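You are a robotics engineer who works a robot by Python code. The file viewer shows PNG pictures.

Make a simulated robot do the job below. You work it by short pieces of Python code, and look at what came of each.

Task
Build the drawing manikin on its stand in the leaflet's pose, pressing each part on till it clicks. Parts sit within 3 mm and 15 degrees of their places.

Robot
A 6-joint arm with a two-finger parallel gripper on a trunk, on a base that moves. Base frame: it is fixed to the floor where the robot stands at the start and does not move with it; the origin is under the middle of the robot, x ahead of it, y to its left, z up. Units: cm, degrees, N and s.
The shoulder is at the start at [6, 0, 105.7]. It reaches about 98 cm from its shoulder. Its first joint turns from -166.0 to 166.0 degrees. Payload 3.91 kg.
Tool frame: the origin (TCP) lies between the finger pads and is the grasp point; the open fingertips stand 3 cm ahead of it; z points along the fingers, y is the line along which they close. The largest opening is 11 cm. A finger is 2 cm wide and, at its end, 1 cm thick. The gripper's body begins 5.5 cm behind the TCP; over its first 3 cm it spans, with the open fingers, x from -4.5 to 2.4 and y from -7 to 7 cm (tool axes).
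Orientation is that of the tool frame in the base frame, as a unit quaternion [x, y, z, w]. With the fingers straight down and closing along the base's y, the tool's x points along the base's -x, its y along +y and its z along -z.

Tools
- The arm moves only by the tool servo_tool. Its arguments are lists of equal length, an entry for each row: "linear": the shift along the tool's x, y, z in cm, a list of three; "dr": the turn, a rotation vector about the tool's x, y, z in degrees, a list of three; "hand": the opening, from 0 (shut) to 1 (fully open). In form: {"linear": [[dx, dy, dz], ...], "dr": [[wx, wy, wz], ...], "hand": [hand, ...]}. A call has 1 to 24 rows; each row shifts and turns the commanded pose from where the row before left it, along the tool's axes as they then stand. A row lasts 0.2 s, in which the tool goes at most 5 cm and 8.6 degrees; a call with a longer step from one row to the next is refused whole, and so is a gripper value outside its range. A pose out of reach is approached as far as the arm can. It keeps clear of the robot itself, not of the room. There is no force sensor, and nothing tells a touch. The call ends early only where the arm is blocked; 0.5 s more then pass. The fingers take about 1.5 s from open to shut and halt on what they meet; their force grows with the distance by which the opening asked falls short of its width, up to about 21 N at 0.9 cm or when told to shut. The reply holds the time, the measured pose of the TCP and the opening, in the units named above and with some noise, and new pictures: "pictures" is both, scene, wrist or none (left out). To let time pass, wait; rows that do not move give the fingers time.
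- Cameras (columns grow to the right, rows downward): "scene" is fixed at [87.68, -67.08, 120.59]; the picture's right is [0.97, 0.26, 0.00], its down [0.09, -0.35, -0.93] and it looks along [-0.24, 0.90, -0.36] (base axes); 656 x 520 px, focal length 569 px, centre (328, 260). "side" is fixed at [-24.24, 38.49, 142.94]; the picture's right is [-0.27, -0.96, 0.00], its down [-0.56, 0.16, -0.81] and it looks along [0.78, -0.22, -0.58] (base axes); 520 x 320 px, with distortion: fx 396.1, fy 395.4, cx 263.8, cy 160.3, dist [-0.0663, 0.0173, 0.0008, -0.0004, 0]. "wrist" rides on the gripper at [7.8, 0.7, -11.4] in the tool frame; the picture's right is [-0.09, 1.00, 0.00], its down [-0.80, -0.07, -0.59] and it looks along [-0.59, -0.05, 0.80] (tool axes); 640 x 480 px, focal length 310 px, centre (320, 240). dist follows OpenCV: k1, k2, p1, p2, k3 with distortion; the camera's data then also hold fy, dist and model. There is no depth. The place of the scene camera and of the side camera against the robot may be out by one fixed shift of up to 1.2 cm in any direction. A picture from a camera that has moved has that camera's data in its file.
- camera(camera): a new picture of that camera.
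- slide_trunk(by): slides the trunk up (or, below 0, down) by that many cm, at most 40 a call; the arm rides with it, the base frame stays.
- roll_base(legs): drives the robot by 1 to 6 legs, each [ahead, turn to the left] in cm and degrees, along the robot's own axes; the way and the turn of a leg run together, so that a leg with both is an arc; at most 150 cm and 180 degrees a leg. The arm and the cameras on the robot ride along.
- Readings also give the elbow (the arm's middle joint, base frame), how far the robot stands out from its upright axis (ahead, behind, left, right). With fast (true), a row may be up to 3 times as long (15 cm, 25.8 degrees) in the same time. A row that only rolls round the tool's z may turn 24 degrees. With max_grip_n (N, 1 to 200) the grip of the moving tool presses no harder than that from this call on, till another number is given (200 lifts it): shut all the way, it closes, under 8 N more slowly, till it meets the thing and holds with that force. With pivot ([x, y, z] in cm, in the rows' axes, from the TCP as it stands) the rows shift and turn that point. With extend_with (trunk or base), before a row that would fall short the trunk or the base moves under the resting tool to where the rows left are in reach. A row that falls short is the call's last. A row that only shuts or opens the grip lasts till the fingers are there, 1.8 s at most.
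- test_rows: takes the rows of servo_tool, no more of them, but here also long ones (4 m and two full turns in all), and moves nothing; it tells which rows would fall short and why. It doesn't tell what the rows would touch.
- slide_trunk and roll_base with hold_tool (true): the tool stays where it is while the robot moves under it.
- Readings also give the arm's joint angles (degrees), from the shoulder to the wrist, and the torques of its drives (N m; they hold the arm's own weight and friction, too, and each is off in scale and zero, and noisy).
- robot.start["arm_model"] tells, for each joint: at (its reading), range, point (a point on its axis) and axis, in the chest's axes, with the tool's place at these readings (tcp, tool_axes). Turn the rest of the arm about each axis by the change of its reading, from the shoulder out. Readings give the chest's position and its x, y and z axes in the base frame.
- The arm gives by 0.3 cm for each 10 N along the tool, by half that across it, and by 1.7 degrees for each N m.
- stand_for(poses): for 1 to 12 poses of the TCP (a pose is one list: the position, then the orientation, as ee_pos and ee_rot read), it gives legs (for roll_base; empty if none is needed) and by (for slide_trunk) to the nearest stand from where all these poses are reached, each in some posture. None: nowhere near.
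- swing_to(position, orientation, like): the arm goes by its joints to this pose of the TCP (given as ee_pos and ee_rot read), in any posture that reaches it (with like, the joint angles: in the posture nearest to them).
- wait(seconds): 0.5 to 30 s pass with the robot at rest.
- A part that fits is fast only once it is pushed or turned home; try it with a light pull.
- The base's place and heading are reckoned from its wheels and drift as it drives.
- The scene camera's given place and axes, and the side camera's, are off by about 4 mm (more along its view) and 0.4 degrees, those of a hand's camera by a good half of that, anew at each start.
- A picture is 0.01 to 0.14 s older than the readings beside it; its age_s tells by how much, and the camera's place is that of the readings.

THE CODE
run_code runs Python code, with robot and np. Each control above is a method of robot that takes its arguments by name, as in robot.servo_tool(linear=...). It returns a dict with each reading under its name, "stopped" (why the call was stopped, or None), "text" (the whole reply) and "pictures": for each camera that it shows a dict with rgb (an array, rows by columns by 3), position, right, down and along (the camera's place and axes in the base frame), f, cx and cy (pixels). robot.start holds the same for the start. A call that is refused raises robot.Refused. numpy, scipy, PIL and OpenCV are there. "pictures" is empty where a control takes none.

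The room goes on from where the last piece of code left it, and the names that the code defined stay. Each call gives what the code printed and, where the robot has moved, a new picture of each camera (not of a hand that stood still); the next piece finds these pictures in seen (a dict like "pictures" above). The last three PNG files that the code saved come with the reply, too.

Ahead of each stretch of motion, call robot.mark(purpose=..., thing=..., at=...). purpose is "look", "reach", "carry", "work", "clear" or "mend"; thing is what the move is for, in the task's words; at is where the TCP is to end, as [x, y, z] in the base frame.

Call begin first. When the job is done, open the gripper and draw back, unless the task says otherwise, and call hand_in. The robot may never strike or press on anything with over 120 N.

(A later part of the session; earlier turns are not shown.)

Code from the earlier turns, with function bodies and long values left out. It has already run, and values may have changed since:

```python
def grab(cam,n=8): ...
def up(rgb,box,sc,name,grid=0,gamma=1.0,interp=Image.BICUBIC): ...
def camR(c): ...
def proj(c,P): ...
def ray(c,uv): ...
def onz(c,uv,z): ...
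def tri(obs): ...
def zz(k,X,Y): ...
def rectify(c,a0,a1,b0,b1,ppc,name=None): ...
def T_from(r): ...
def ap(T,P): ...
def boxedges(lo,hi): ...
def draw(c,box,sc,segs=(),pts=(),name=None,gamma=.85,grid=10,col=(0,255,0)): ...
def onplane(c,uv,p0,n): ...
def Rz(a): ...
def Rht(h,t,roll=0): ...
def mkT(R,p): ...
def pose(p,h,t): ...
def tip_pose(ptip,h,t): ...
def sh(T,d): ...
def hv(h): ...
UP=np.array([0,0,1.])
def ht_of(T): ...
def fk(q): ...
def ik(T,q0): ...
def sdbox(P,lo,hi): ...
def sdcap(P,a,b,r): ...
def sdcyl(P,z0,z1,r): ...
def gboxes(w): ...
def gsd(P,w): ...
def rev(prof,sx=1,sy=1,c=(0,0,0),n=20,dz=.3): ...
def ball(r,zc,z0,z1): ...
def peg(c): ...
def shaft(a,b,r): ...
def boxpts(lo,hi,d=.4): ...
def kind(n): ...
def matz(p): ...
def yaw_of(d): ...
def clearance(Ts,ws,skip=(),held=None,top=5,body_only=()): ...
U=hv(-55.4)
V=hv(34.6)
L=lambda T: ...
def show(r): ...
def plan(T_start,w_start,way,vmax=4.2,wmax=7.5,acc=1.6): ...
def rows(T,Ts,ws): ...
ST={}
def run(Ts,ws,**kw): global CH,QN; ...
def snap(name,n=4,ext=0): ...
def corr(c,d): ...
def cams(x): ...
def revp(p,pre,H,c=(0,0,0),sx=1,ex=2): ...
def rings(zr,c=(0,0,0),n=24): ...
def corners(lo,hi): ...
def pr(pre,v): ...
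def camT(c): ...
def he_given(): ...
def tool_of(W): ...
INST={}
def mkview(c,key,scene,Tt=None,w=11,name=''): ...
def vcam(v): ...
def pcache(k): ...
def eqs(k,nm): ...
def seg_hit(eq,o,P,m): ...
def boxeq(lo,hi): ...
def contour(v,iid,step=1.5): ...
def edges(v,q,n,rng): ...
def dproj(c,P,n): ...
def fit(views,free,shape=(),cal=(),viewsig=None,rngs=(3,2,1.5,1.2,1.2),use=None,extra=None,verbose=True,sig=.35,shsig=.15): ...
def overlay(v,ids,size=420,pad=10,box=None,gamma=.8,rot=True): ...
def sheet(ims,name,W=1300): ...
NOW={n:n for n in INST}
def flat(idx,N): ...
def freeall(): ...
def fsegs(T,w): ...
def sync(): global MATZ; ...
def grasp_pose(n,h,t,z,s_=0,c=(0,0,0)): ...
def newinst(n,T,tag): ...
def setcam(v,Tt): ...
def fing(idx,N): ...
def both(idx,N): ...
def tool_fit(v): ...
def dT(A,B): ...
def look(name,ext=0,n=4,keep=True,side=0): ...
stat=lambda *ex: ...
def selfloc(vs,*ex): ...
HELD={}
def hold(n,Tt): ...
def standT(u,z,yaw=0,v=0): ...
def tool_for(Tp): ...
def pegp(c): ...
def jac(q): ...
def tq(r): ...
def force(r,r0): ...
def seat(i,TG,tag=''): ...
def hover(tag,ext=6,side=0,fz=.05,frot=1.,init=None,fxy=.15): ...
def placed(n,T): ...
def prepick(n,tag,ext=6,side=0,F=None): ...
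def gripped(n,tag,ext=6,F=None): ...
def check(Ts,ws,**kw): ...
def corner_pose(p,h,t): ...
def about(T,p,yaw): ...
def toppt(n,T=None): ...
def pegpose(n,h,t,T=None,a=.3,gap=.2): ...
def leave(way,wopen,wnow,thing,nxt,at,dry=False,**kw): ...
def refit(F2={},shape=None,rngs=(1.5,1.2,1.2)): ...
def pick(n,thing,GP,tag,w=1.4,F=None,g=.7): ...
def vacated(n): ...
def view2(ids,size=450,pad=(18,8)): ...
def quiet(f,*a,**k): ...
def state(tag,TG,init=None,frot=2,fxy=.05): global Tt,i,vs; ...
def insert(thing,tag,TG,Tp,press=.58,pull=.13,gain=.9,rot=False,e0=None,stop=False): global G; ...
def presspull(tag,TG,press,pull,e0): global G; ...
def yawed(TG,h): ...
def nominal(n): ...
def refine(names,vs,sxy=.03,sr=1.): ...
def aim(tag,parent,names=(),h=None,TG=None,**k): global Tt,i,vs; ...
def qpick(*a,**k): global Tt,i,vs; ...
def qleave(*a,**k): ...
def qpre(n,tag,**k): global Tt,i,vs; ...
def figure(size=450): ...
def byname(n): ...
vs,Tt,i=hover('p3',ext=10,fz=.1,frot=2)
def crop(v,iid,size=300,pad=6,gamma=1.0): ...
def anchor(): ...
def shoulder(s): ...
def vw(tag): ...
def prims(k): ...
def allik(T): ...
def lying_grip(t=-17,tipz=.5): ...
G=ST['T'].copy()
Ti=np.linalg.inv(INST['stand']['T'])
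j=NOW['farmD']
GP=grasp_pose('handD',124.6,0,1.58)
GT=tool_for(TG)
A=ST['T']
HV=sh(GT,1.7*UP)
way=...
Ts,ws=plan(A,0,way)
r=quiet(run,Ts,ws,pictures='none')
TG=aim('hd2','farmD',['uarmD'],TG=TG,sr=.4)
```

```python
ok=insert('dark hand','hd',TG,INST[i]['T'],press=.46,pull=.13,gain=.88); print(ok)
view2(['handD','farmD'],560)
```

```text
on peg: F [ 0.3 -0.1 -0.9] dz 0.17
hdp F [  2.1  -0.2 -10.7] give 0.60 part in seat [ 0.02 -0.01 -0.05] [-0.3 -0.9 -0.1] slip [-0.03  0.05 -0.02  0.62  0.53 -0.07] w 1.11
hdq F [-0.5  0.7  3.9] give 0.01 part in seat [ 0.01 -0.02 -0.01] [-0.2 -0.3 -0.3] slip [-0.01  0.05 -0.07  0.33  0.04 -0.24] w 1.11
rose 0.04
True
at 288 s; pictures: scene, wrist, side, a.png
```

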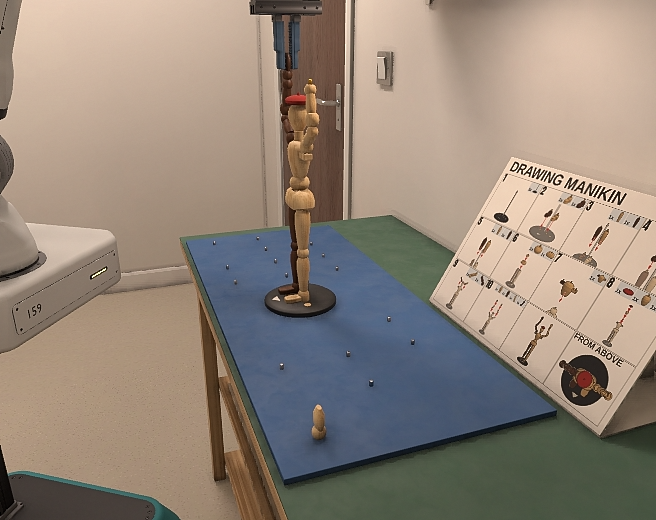

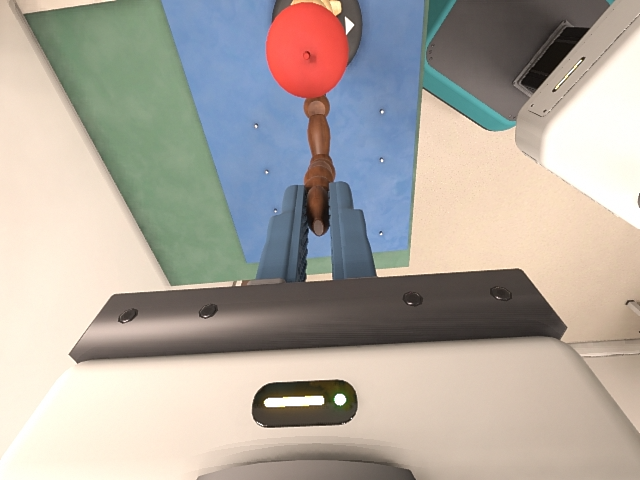

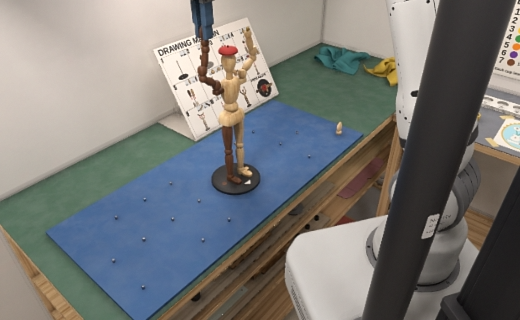

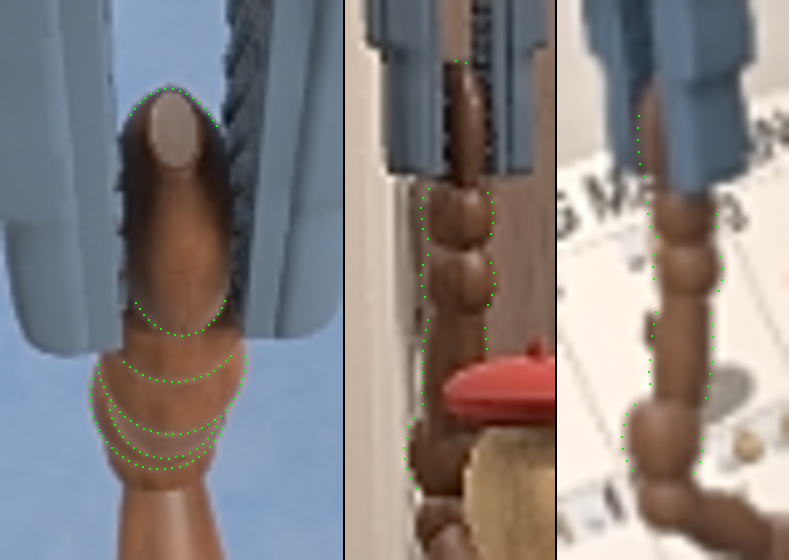

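```python
placed('handD',mkT(Rz(124.4),TG[:3,3]))
GP=grasp_pose('handL',124.6,0,1.58); HV=sh(GP,2.6*UP)
way=[dict(T=sh(G,3.6*UP+1.*U),w=2.8,v=2.5,r=1.5),dict(T=pose(G[:3,3]+3.8*UP+21*U-4*V,124.5,0),w=3.2,r=7),dict(T=sh(GP,14*UP-1*U),w=3.2,r=6),dict(T=HV,w=3.2,v=2.5)]
leave(way,2.7,1.1,'dark hand','light hand',GP,dry=True,top=8)
Ts,ws=plan(G,2.7,way); print(clearance(Ts[1:],ws[1:],top=4),'|',clearance(Ts[4:],ws[4:],top=4))
```

```text
25 rows; ik err 0.00 qend [  12.   46.   92.   -0.   42. -137.] max dq [5. 4. 3. 0. 4. 5.] J6 range 42.0 87.0
 clear(58): handD -0.21 tip-@1; farmD 0.94 tip-@1; handL 1.20 tip-@57; mat 4.20 tip+@57; farmL 4.66 tip-@14; beret 5.32 tip-@1; head 6.70 tip-@1; uarmD 6.92 tip-@1
 arm clear (14.4, 'fore2', 1)
handD 1.03 tip-@0; handL 1.20 tip-@20; farmD 3.98 tip-@0; mat 4.20 tip+@20 | handL 1.20 tip-@17; mat 4.20 tip+@17; farmL 4.67 tip-@0; beret 8.15 tip-@0
at 288 s; pictures: none, as the robot has not moved
```

```python
qleave(way,2.7,1.1,'dark hand','light hand',GP,top=4)
qpre('handL','hl0')
sheet([overlay(vs[0],['handL'],size=420,pad=15),overlay(vs[1],['handL'],size=420,pad=6),overlay(vs[2],['handL'],size=420,pad=6),overlay(vs[2],[NOW['handD'],NOW['farmD']],size=420,pad=6)],'a.png',W=1700)
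```

```text
25 rows; ik err 0.00 qend [  12.   46.   92.   -0.   42. -137.] max dq [5. 4. 3. 0. 4. 5.] J6 range 42.0 87.0
 clear(58): handD -0.21 tip-@1; farmD 0.94 tip-@1; handL 1.20 tip-@57; mat 4.20 tip+@57
 arm clear (14.4, 'fore2', 1)
 tool fit-cmd [ 0.06  0.06  0.07  0.06 -0.08  0.16]
handL [ 72.248 -12.791  75.781] yaw 125.8 lean [-0.   0.4] sd [0.01 0.01 1.63] hl0w:109/0.23 hl0s:16/0.56 hl0d:13/0.69
 moved [-0.17 -0.14  0.    0.   -0.   -2.1 ]
at 293 s; pictures: scene, wrist, side, a.png
```

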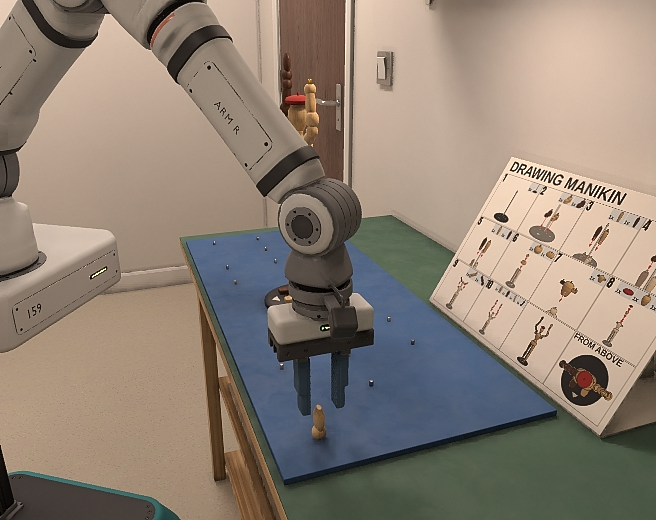

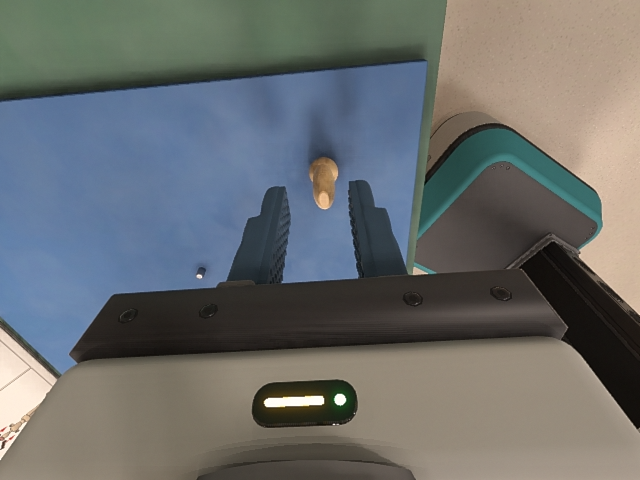

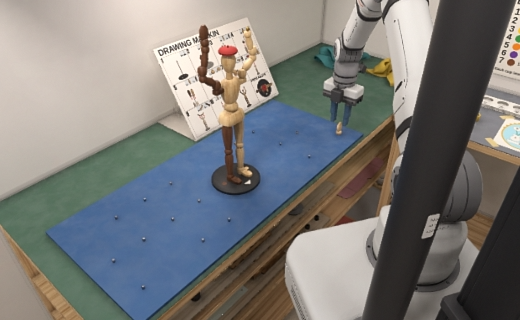

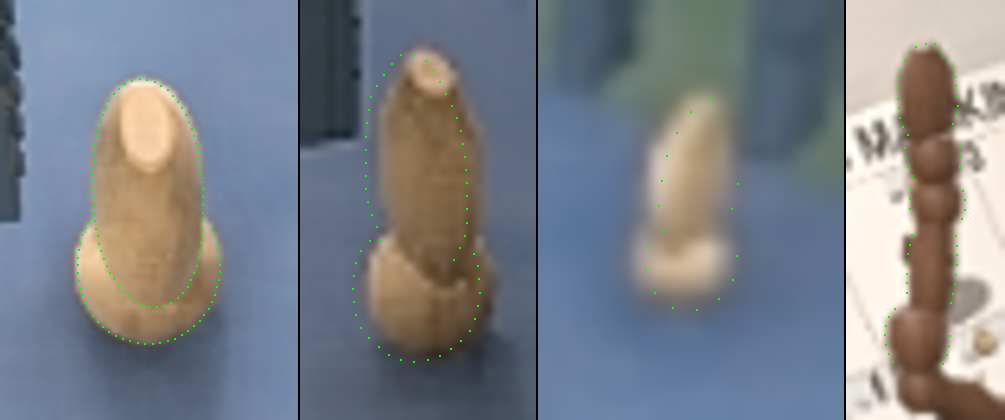

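```python
INST['handL']['T']=mkT(Rz(125),[72.417,-12.651,75.77]); fit(vs[1:],{'handL':dict(x=.1,y=.1)},rngs=(2,1.5,1.2))
fit(vs[:1],{},viewsig=(.25,.1),use=['handL'],rngs=(4,3,1.5,1.2)); Tt=tool_fit(vs[0]); print('tool-cmd',dT(Tt,ST['T']),'ee-cmd',dT(vs[0]['ee'],ST['T']))
for v in vs: v['Tt']=Tt
GP=grasp_pose('handL',124.6,0,1.58)
qpick('handL','light hand',GP,'hl1',w=2.4,g=.8,F=dict(x=.3,y=.3,z=.01,rx=1,ry=1,rz=3)); view2(['handL'],420); print(HELD['T'].round(3))
```

```text
handL [ 72.411 -12.63   75.77 ] yaw 125.0 lean [0. 0.] sd [0.02 0.03] hl0s:58/0.08 hl0d:16/0.13
tool-cmd [ 0.19  0.27 -0.09  0.07 -0.1   0.15] ee-cmd [ 0.3   0.1   0.14  0.1  -0.31  0.37]
F [0.7 0.4 0.7]
 moved by grip [-0.06  0.02  0.   -0.64  0.58 -0.2 ] in tool [0.057 0.058 4.794] axis [-0.005 -0.016 -1.   ]
 corner over top [ 0.57 -0.76  0.32] tip [0.   0.06 0.32] w 1.12
[[-1.    -0.001 -0.005  0.057]
 [-0.001  1.    -0.016  0.058]
 [ 0.005 -0.016 -1.     4.794]
 [ 0.     0.     0.     1.   ]]
at 295 s; pictures: scene, wrist, side, a.png
```

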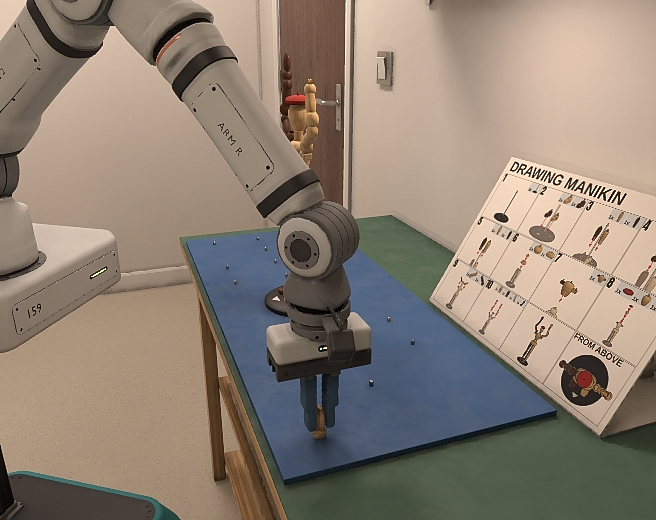

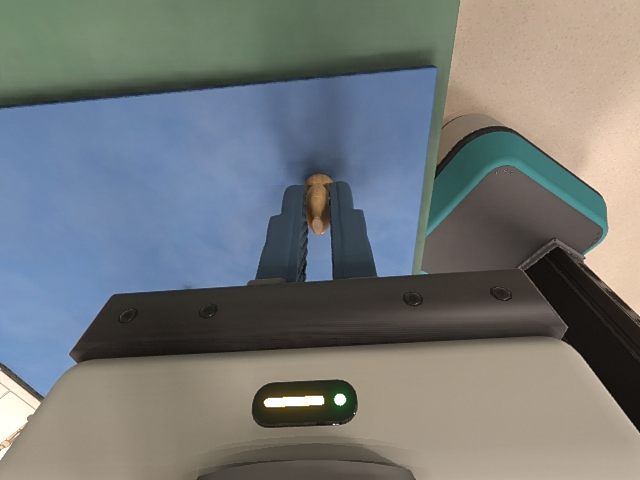

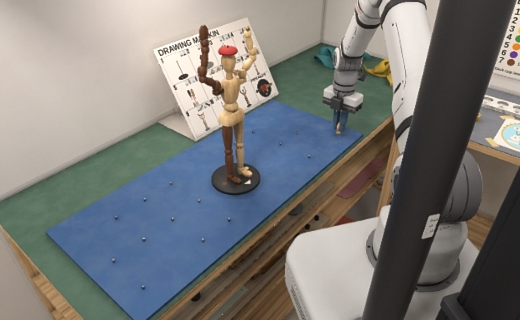

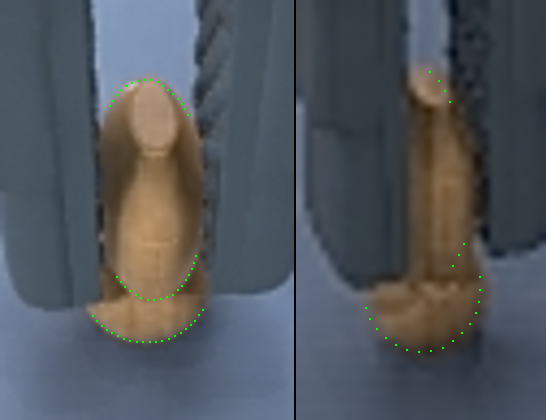

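```python
vacated('handL')
TG=mkT(Rz(122),toppt('farmL')); GT=tool_for(TG); print(ht_of(GT),GT[:3,3])
A=ST['T']; HV=sh(GT,1.7*UP)
way=[dict(T=sh(A,2*UP),v=1.2,r=.7),dict(T=mkT(GT[:3,:3],A[:3,3]+22*UP-7*U+2*V),r=9),dict(T=sh(GT,4.5*UP+7*U-1*V),r=3.5),dict(T=sh(GT,3.8*UP),r=1.5,v=2.5),dict(T=HV,v=1.2)]
Ts,ws=plan(A,0,way); check(Ts,[1.2]*len(Ts),held=('handL',HELD['T'],'pin_handL'),top=7)
cl=clearance(Ts[3:-4],[1.2]*len(Ts),held=('handL',HELD['T'],'pin_handL'),top=3); print(cl)
if float(cl.split()[1])>1.8:
    robot.mark(purpose='carry',thing='light hand',at=[float(x) for x in GT[:3,3]])
    r=quiet(run,Ts,ws,pictures='none'); R0=r; print(r['stopped'])
    TG=aim('hl2','farmL',['uarmL'],TG=TG,sr=.4); view2(['handL','farmL'],560)
```

```text
[122.06    0.291  -0.897] [ 62.533  18.367 119.355]
20 rows; ik err 0.00 qend [ -21.   14.   81.    0.   84. -101.] max dq [3. 4. 4. 0. 4. 3.] J6 range 40.0 88.0
 clear(47): farmL 0.95 held@46; pin_handL 1.70 tip-@0; mat 2.49 tip+@0; beret 6.80 tip+@46; head 8.07 tip+@46; uarmL 8.71 tip+@46; handD 10.64 tip+@46
 arm clear (17.8, 'fore2', 9)
farmL 6.06 tip-@12; pin_handL 7.94 tip+@0; mat 8.71 tip+@0
None
  farmL base [ 7.79 -0.1  31.41] top [ 6.39  0.07 37.41]
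  uarmL base [ 4.2   0.14 26.78] top [ 7.79 -0.09 31.42]
hl2 tool-cmd [0.08 0.2  0.24 0.11 0.08 0.32] slip [ 0.04 -0.02 -0.01 -0.44 -0.67 -0.3 ] w 1.13
 part-seat [ 0.11  0.19  1.92 -0.33 -0.59  0.02] via grip [0.07 0.21 1.92 0.11 0.08 0.32]
at 299 s; pictures: scene, wrist, side, a.png
```

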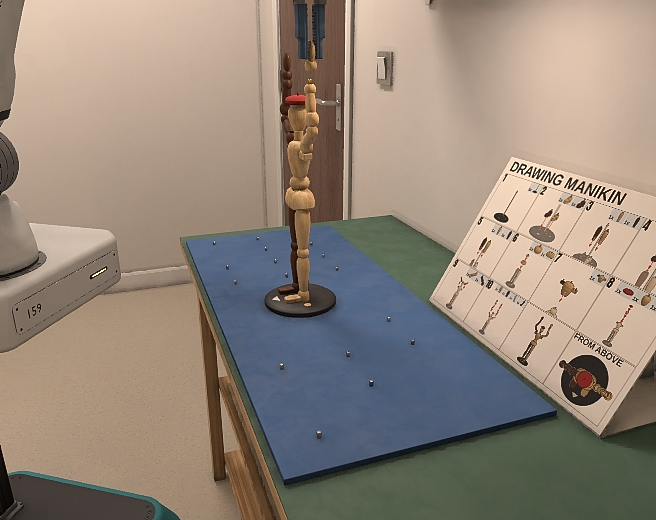

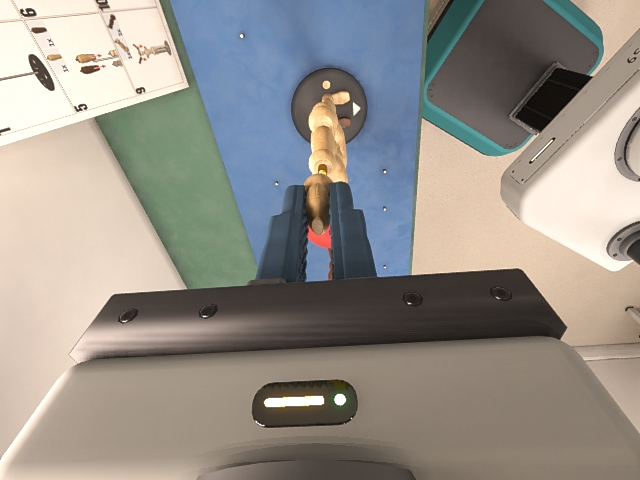

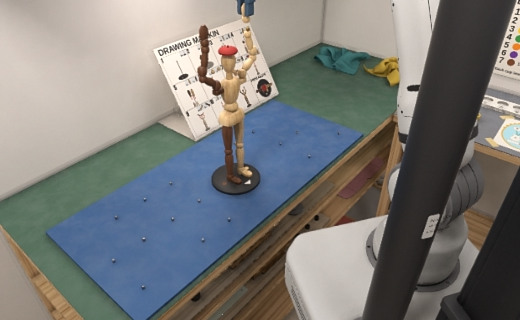

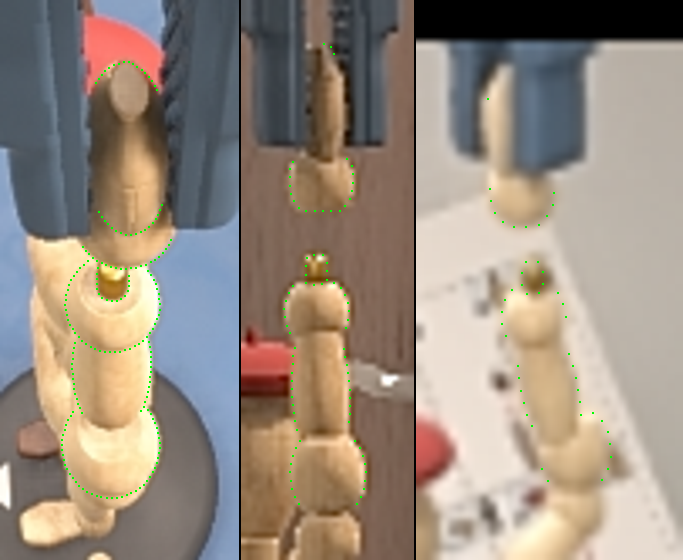

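```python
ok=insert('light hand','hl',TG,INST[i]['T'],press=.42,pull=.13,gain=.88); print(ok)
view2(['handL','farmL'],560)
```

```text
on peg: F [ 0.6  1.4 -1.1] dz 0.19
hlp F [ -0.    3.  -11.1] give 0.61 part in seat [ 0.01  0.02 -0.01] [-0.3  0.8  0.1] slip [ 0.04 -0.04  0.03 -0.47 -0.43 -0.19] w 1.13
hlq F [-0.1  1.4  2. ] give 0.01 part in seat [ 0.03 -0.01  0.03] [0.1 0.6 0.2] slip [ 0.03 -0.02 -0.02 -0.7  -0.53  0.  ] w 1.13
rose 0.04
True
at 302 s; pictures: scene, wrist, side, a.png
```

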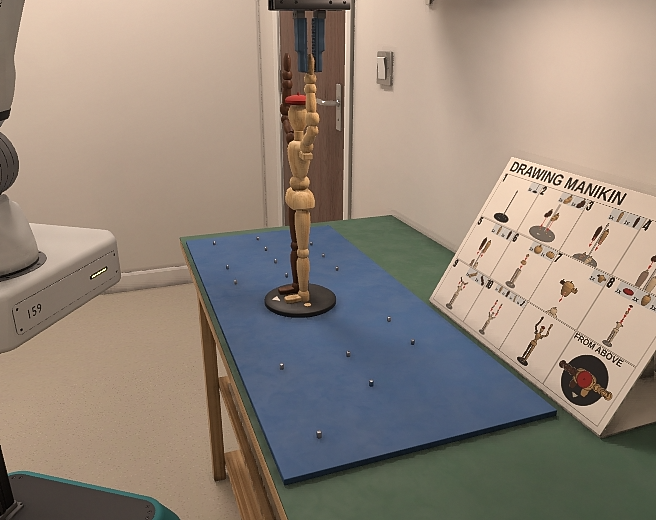

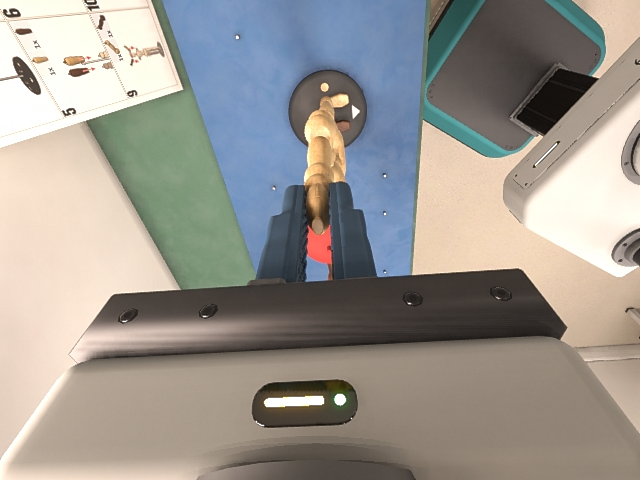

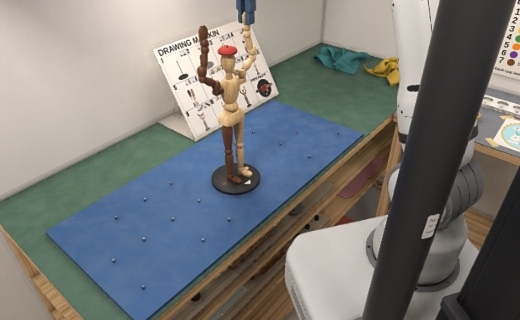

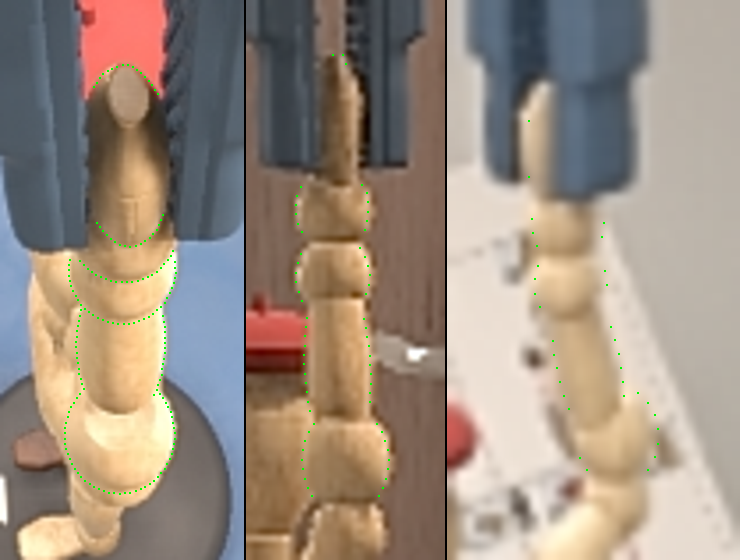

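```python
placed('handL',mkT(Rz(122.2),TG[:3,3]))
A=G.copy(); END=sh(A,6*UP-15*V+5*U)
way=[dict(T=sh(A,5*UP),w=4,v=2.5,r=2),dict(T=END,w=8)]
Ts,ws=plan(A,2.8,way); check([A]+Ts,[2.8]+ws,top=4)
robot.mark(purpose='clear',thing='light hand',at=[float(x) for x in END[:3,3]])
r=robot.servo_tool(**rows(ST['T'],[A,A],[0,2.8]),pictures='none'); ST['T']=A; ST['r']=r
r=quiet(run,Ts,ws,pictures='none'); print(r['stopped'],r['ee_pos'],r['gripper_width'])
vs=quiet(look,'end',20,side=16)
order=['footL','footD','shinL','shinD','kneeL','kneeD','thighL','thighD','pelvis','waist','chest','neck','head','beret','uarmL','uarmD','farmL','farmD','handL','handD']
k0=INST['stand']['T'].copy(); fit(vs[1:],{'stand':dict(x=.3,y=.3)},rngs=(2,1.5,1.2),verbose=0); print('stand moved',dT(INST['stand']['T'],k0)[:3]); INST['stand']['T']=k0
for n in order:
    j=NOW[n]; k0=INST[j]['T'].copy(); idx,sd=fit(vs[1:],{j:dict(x=.15,y=.15,z=.2)},rngs=(2,1.5,1.2),verbose=0)
    print('%-7s'%n,'u,v,z',ap(Ti,INST[j]['T'][:3,3]).round(2),'vs seat',dT(INST[j]['T'],k0)[:3],'sd z %.2f'%sd[-1],'yaw %.1f'%((yaw_of(k0[:3,0])+55.4+180)%360-180)); INST[j]['T']=k0
sheet([up(vs[1]['c']['rgb'],(255,45,345,325),3.6,None,gamma=.9),up(vs[2]['c']['rgb'],(190,15,270,200),5.45,None,gamma=.9)],'a.png',W=1200)
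```

```text
10 rows; ik err 0.00 qend [  -8.   -4.   97.    1.   87. -114.] max dq [3. 4. 5. 0. 3. 3.] J6 range 81.0 88.0
 clear(19): handL 0.63 tip-@0; farmL 1.43 tip-@0; beret 5.49 tip+@0; head 6.96 tip+@0
 arm clear (14.4, 'fore2', 0)
None [53.15, 5.73, 125.32] 7.96
stand moved [ 0.01 -0.02  0.  ]
footL   u,v,z [ 2.06 -0.02  0.03] vs seat [ 0.02 -0.06  0.03] sd z 0.05 yaw -86.5
footD   u,v,z [-1.99 -0.    0.05] vs seat [ 0.01 -0.01  0.05] sd z 0.06 yaw -87.0
shinL   u,v,z [ 2.03 -0.02  1.83] vs seat [ 0.   -0.04  0.03] sd z 0.10 yaw 0.0
shinD   u,v,z [-1.97  0.02  1.8 ] vs seat [ 0.03 -0.01  0.  ] sd z 0.12 yaw 0.0
kneeL   u,v,z [ 2.01 -0.01  8.13] vs seat [-0.   -0.02 -0.07] sd z 0.11 yaw 0.0
kneeD   u,v,z [-1.98  0.01  8.17] vs seat [ 0.02 -0.01 -0.03] sd z 0.11 yaw 0.0
thighL  u,v,z [ 2.03 -0.02  9.72] vs seat [-0.   -0.04 -0.08] sd z 0.11 yaw 0.0
thighD  u,v,z [-1.97  0.03  9.78] vs seat [ 0.04 -0.01 -0.02] sd z 0.14 yaw 0.0
pelvis  u,v,z [ 0.02  0.18 16.88] vs seat [-0.   -0.02  0.06] sd z 0.03 yaw -180.0
waist   u,v,z [-0.02  0.18 19.84] vs seat [-0.02  0.   -0.01] sd z 0.05 yaw 0.0
chest   u,v,z [ 0.01  0.17 22.07] vs seat [ 0.   -0.01  0.01] sd z 0.03 yaw -0.6
neck    u,v,z [-0.01  0.14 28.07] vs seat [-0.05 -0.03 -0.01] sd z 0.19 yaw 0.0
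head    u,v,z [-0.04  0.17 29.66] vs seat [-0.04  0.01 -0.05] sd z 0.06 yaw 0.0
beret   u,v,z [-0.01  0.13 33.96] vs seat [-0.03  0.02 -0.  ] sd z 0.02 yaw 0.0
uarmL   u,v,z [ 4.18  0.14 26.8 ] vs seat [-0.01  0.02  0.01] sd z 0.05 yaw -3.9
uarmD   u,v,z [-4.18  0.24 26.79] vs seat [0.04 0.01 0.01] sd z 0.05 yaw 180.0
farmL   u,v,z [ 7.81 -0.1  31.37] vs seat [ 0.   -0.02 -0.03] sd z 0.05 yaw 172.8
farmD   u,v,z [-7.81  0.24 31.4 ] vs seat [ 0.    0.03 -0.02] sd z 0.06 yaw -0.0
handL   u,v,z [ 6.35  0.07 37.43] vs seat [-0.02  0.03  0.02] sd z 0.05 yaw 177.6
handD   u,v,z [-6.4   0.25 37.42] vs seat [ 0.03  0.02 -0.02] sd z 0.06 yaw 179.8
at 306 s; pictures: scene, wrist, side, a.png
```

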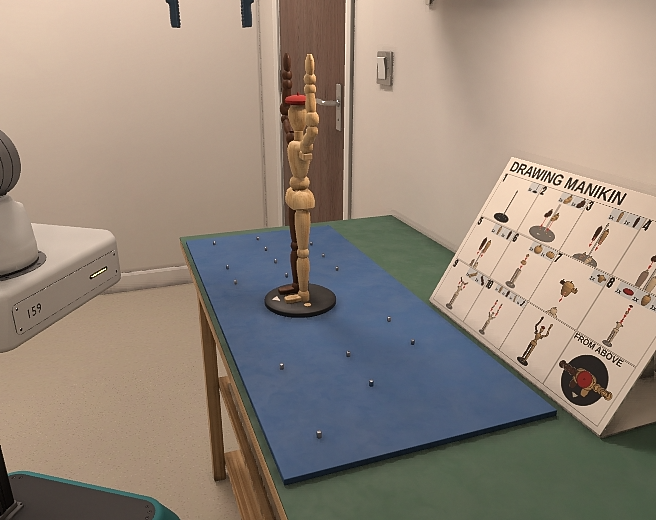

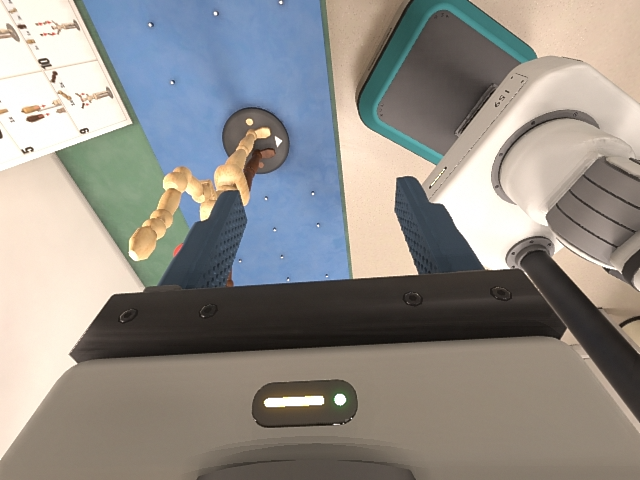

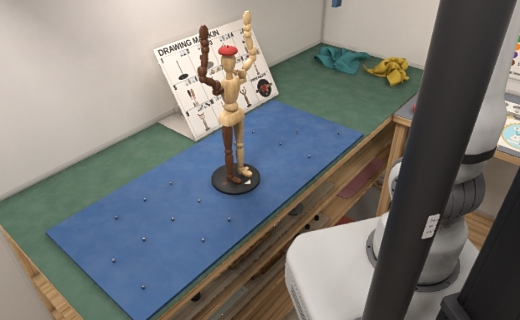

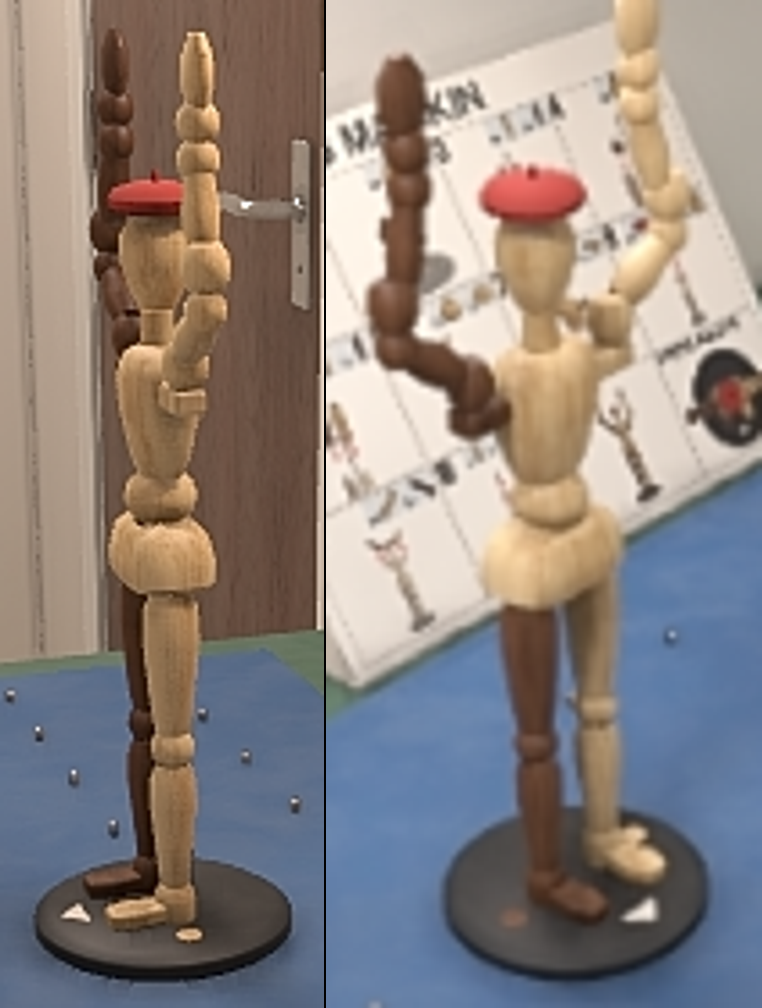

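Request:
hand_in()

```text
Handed in.
```

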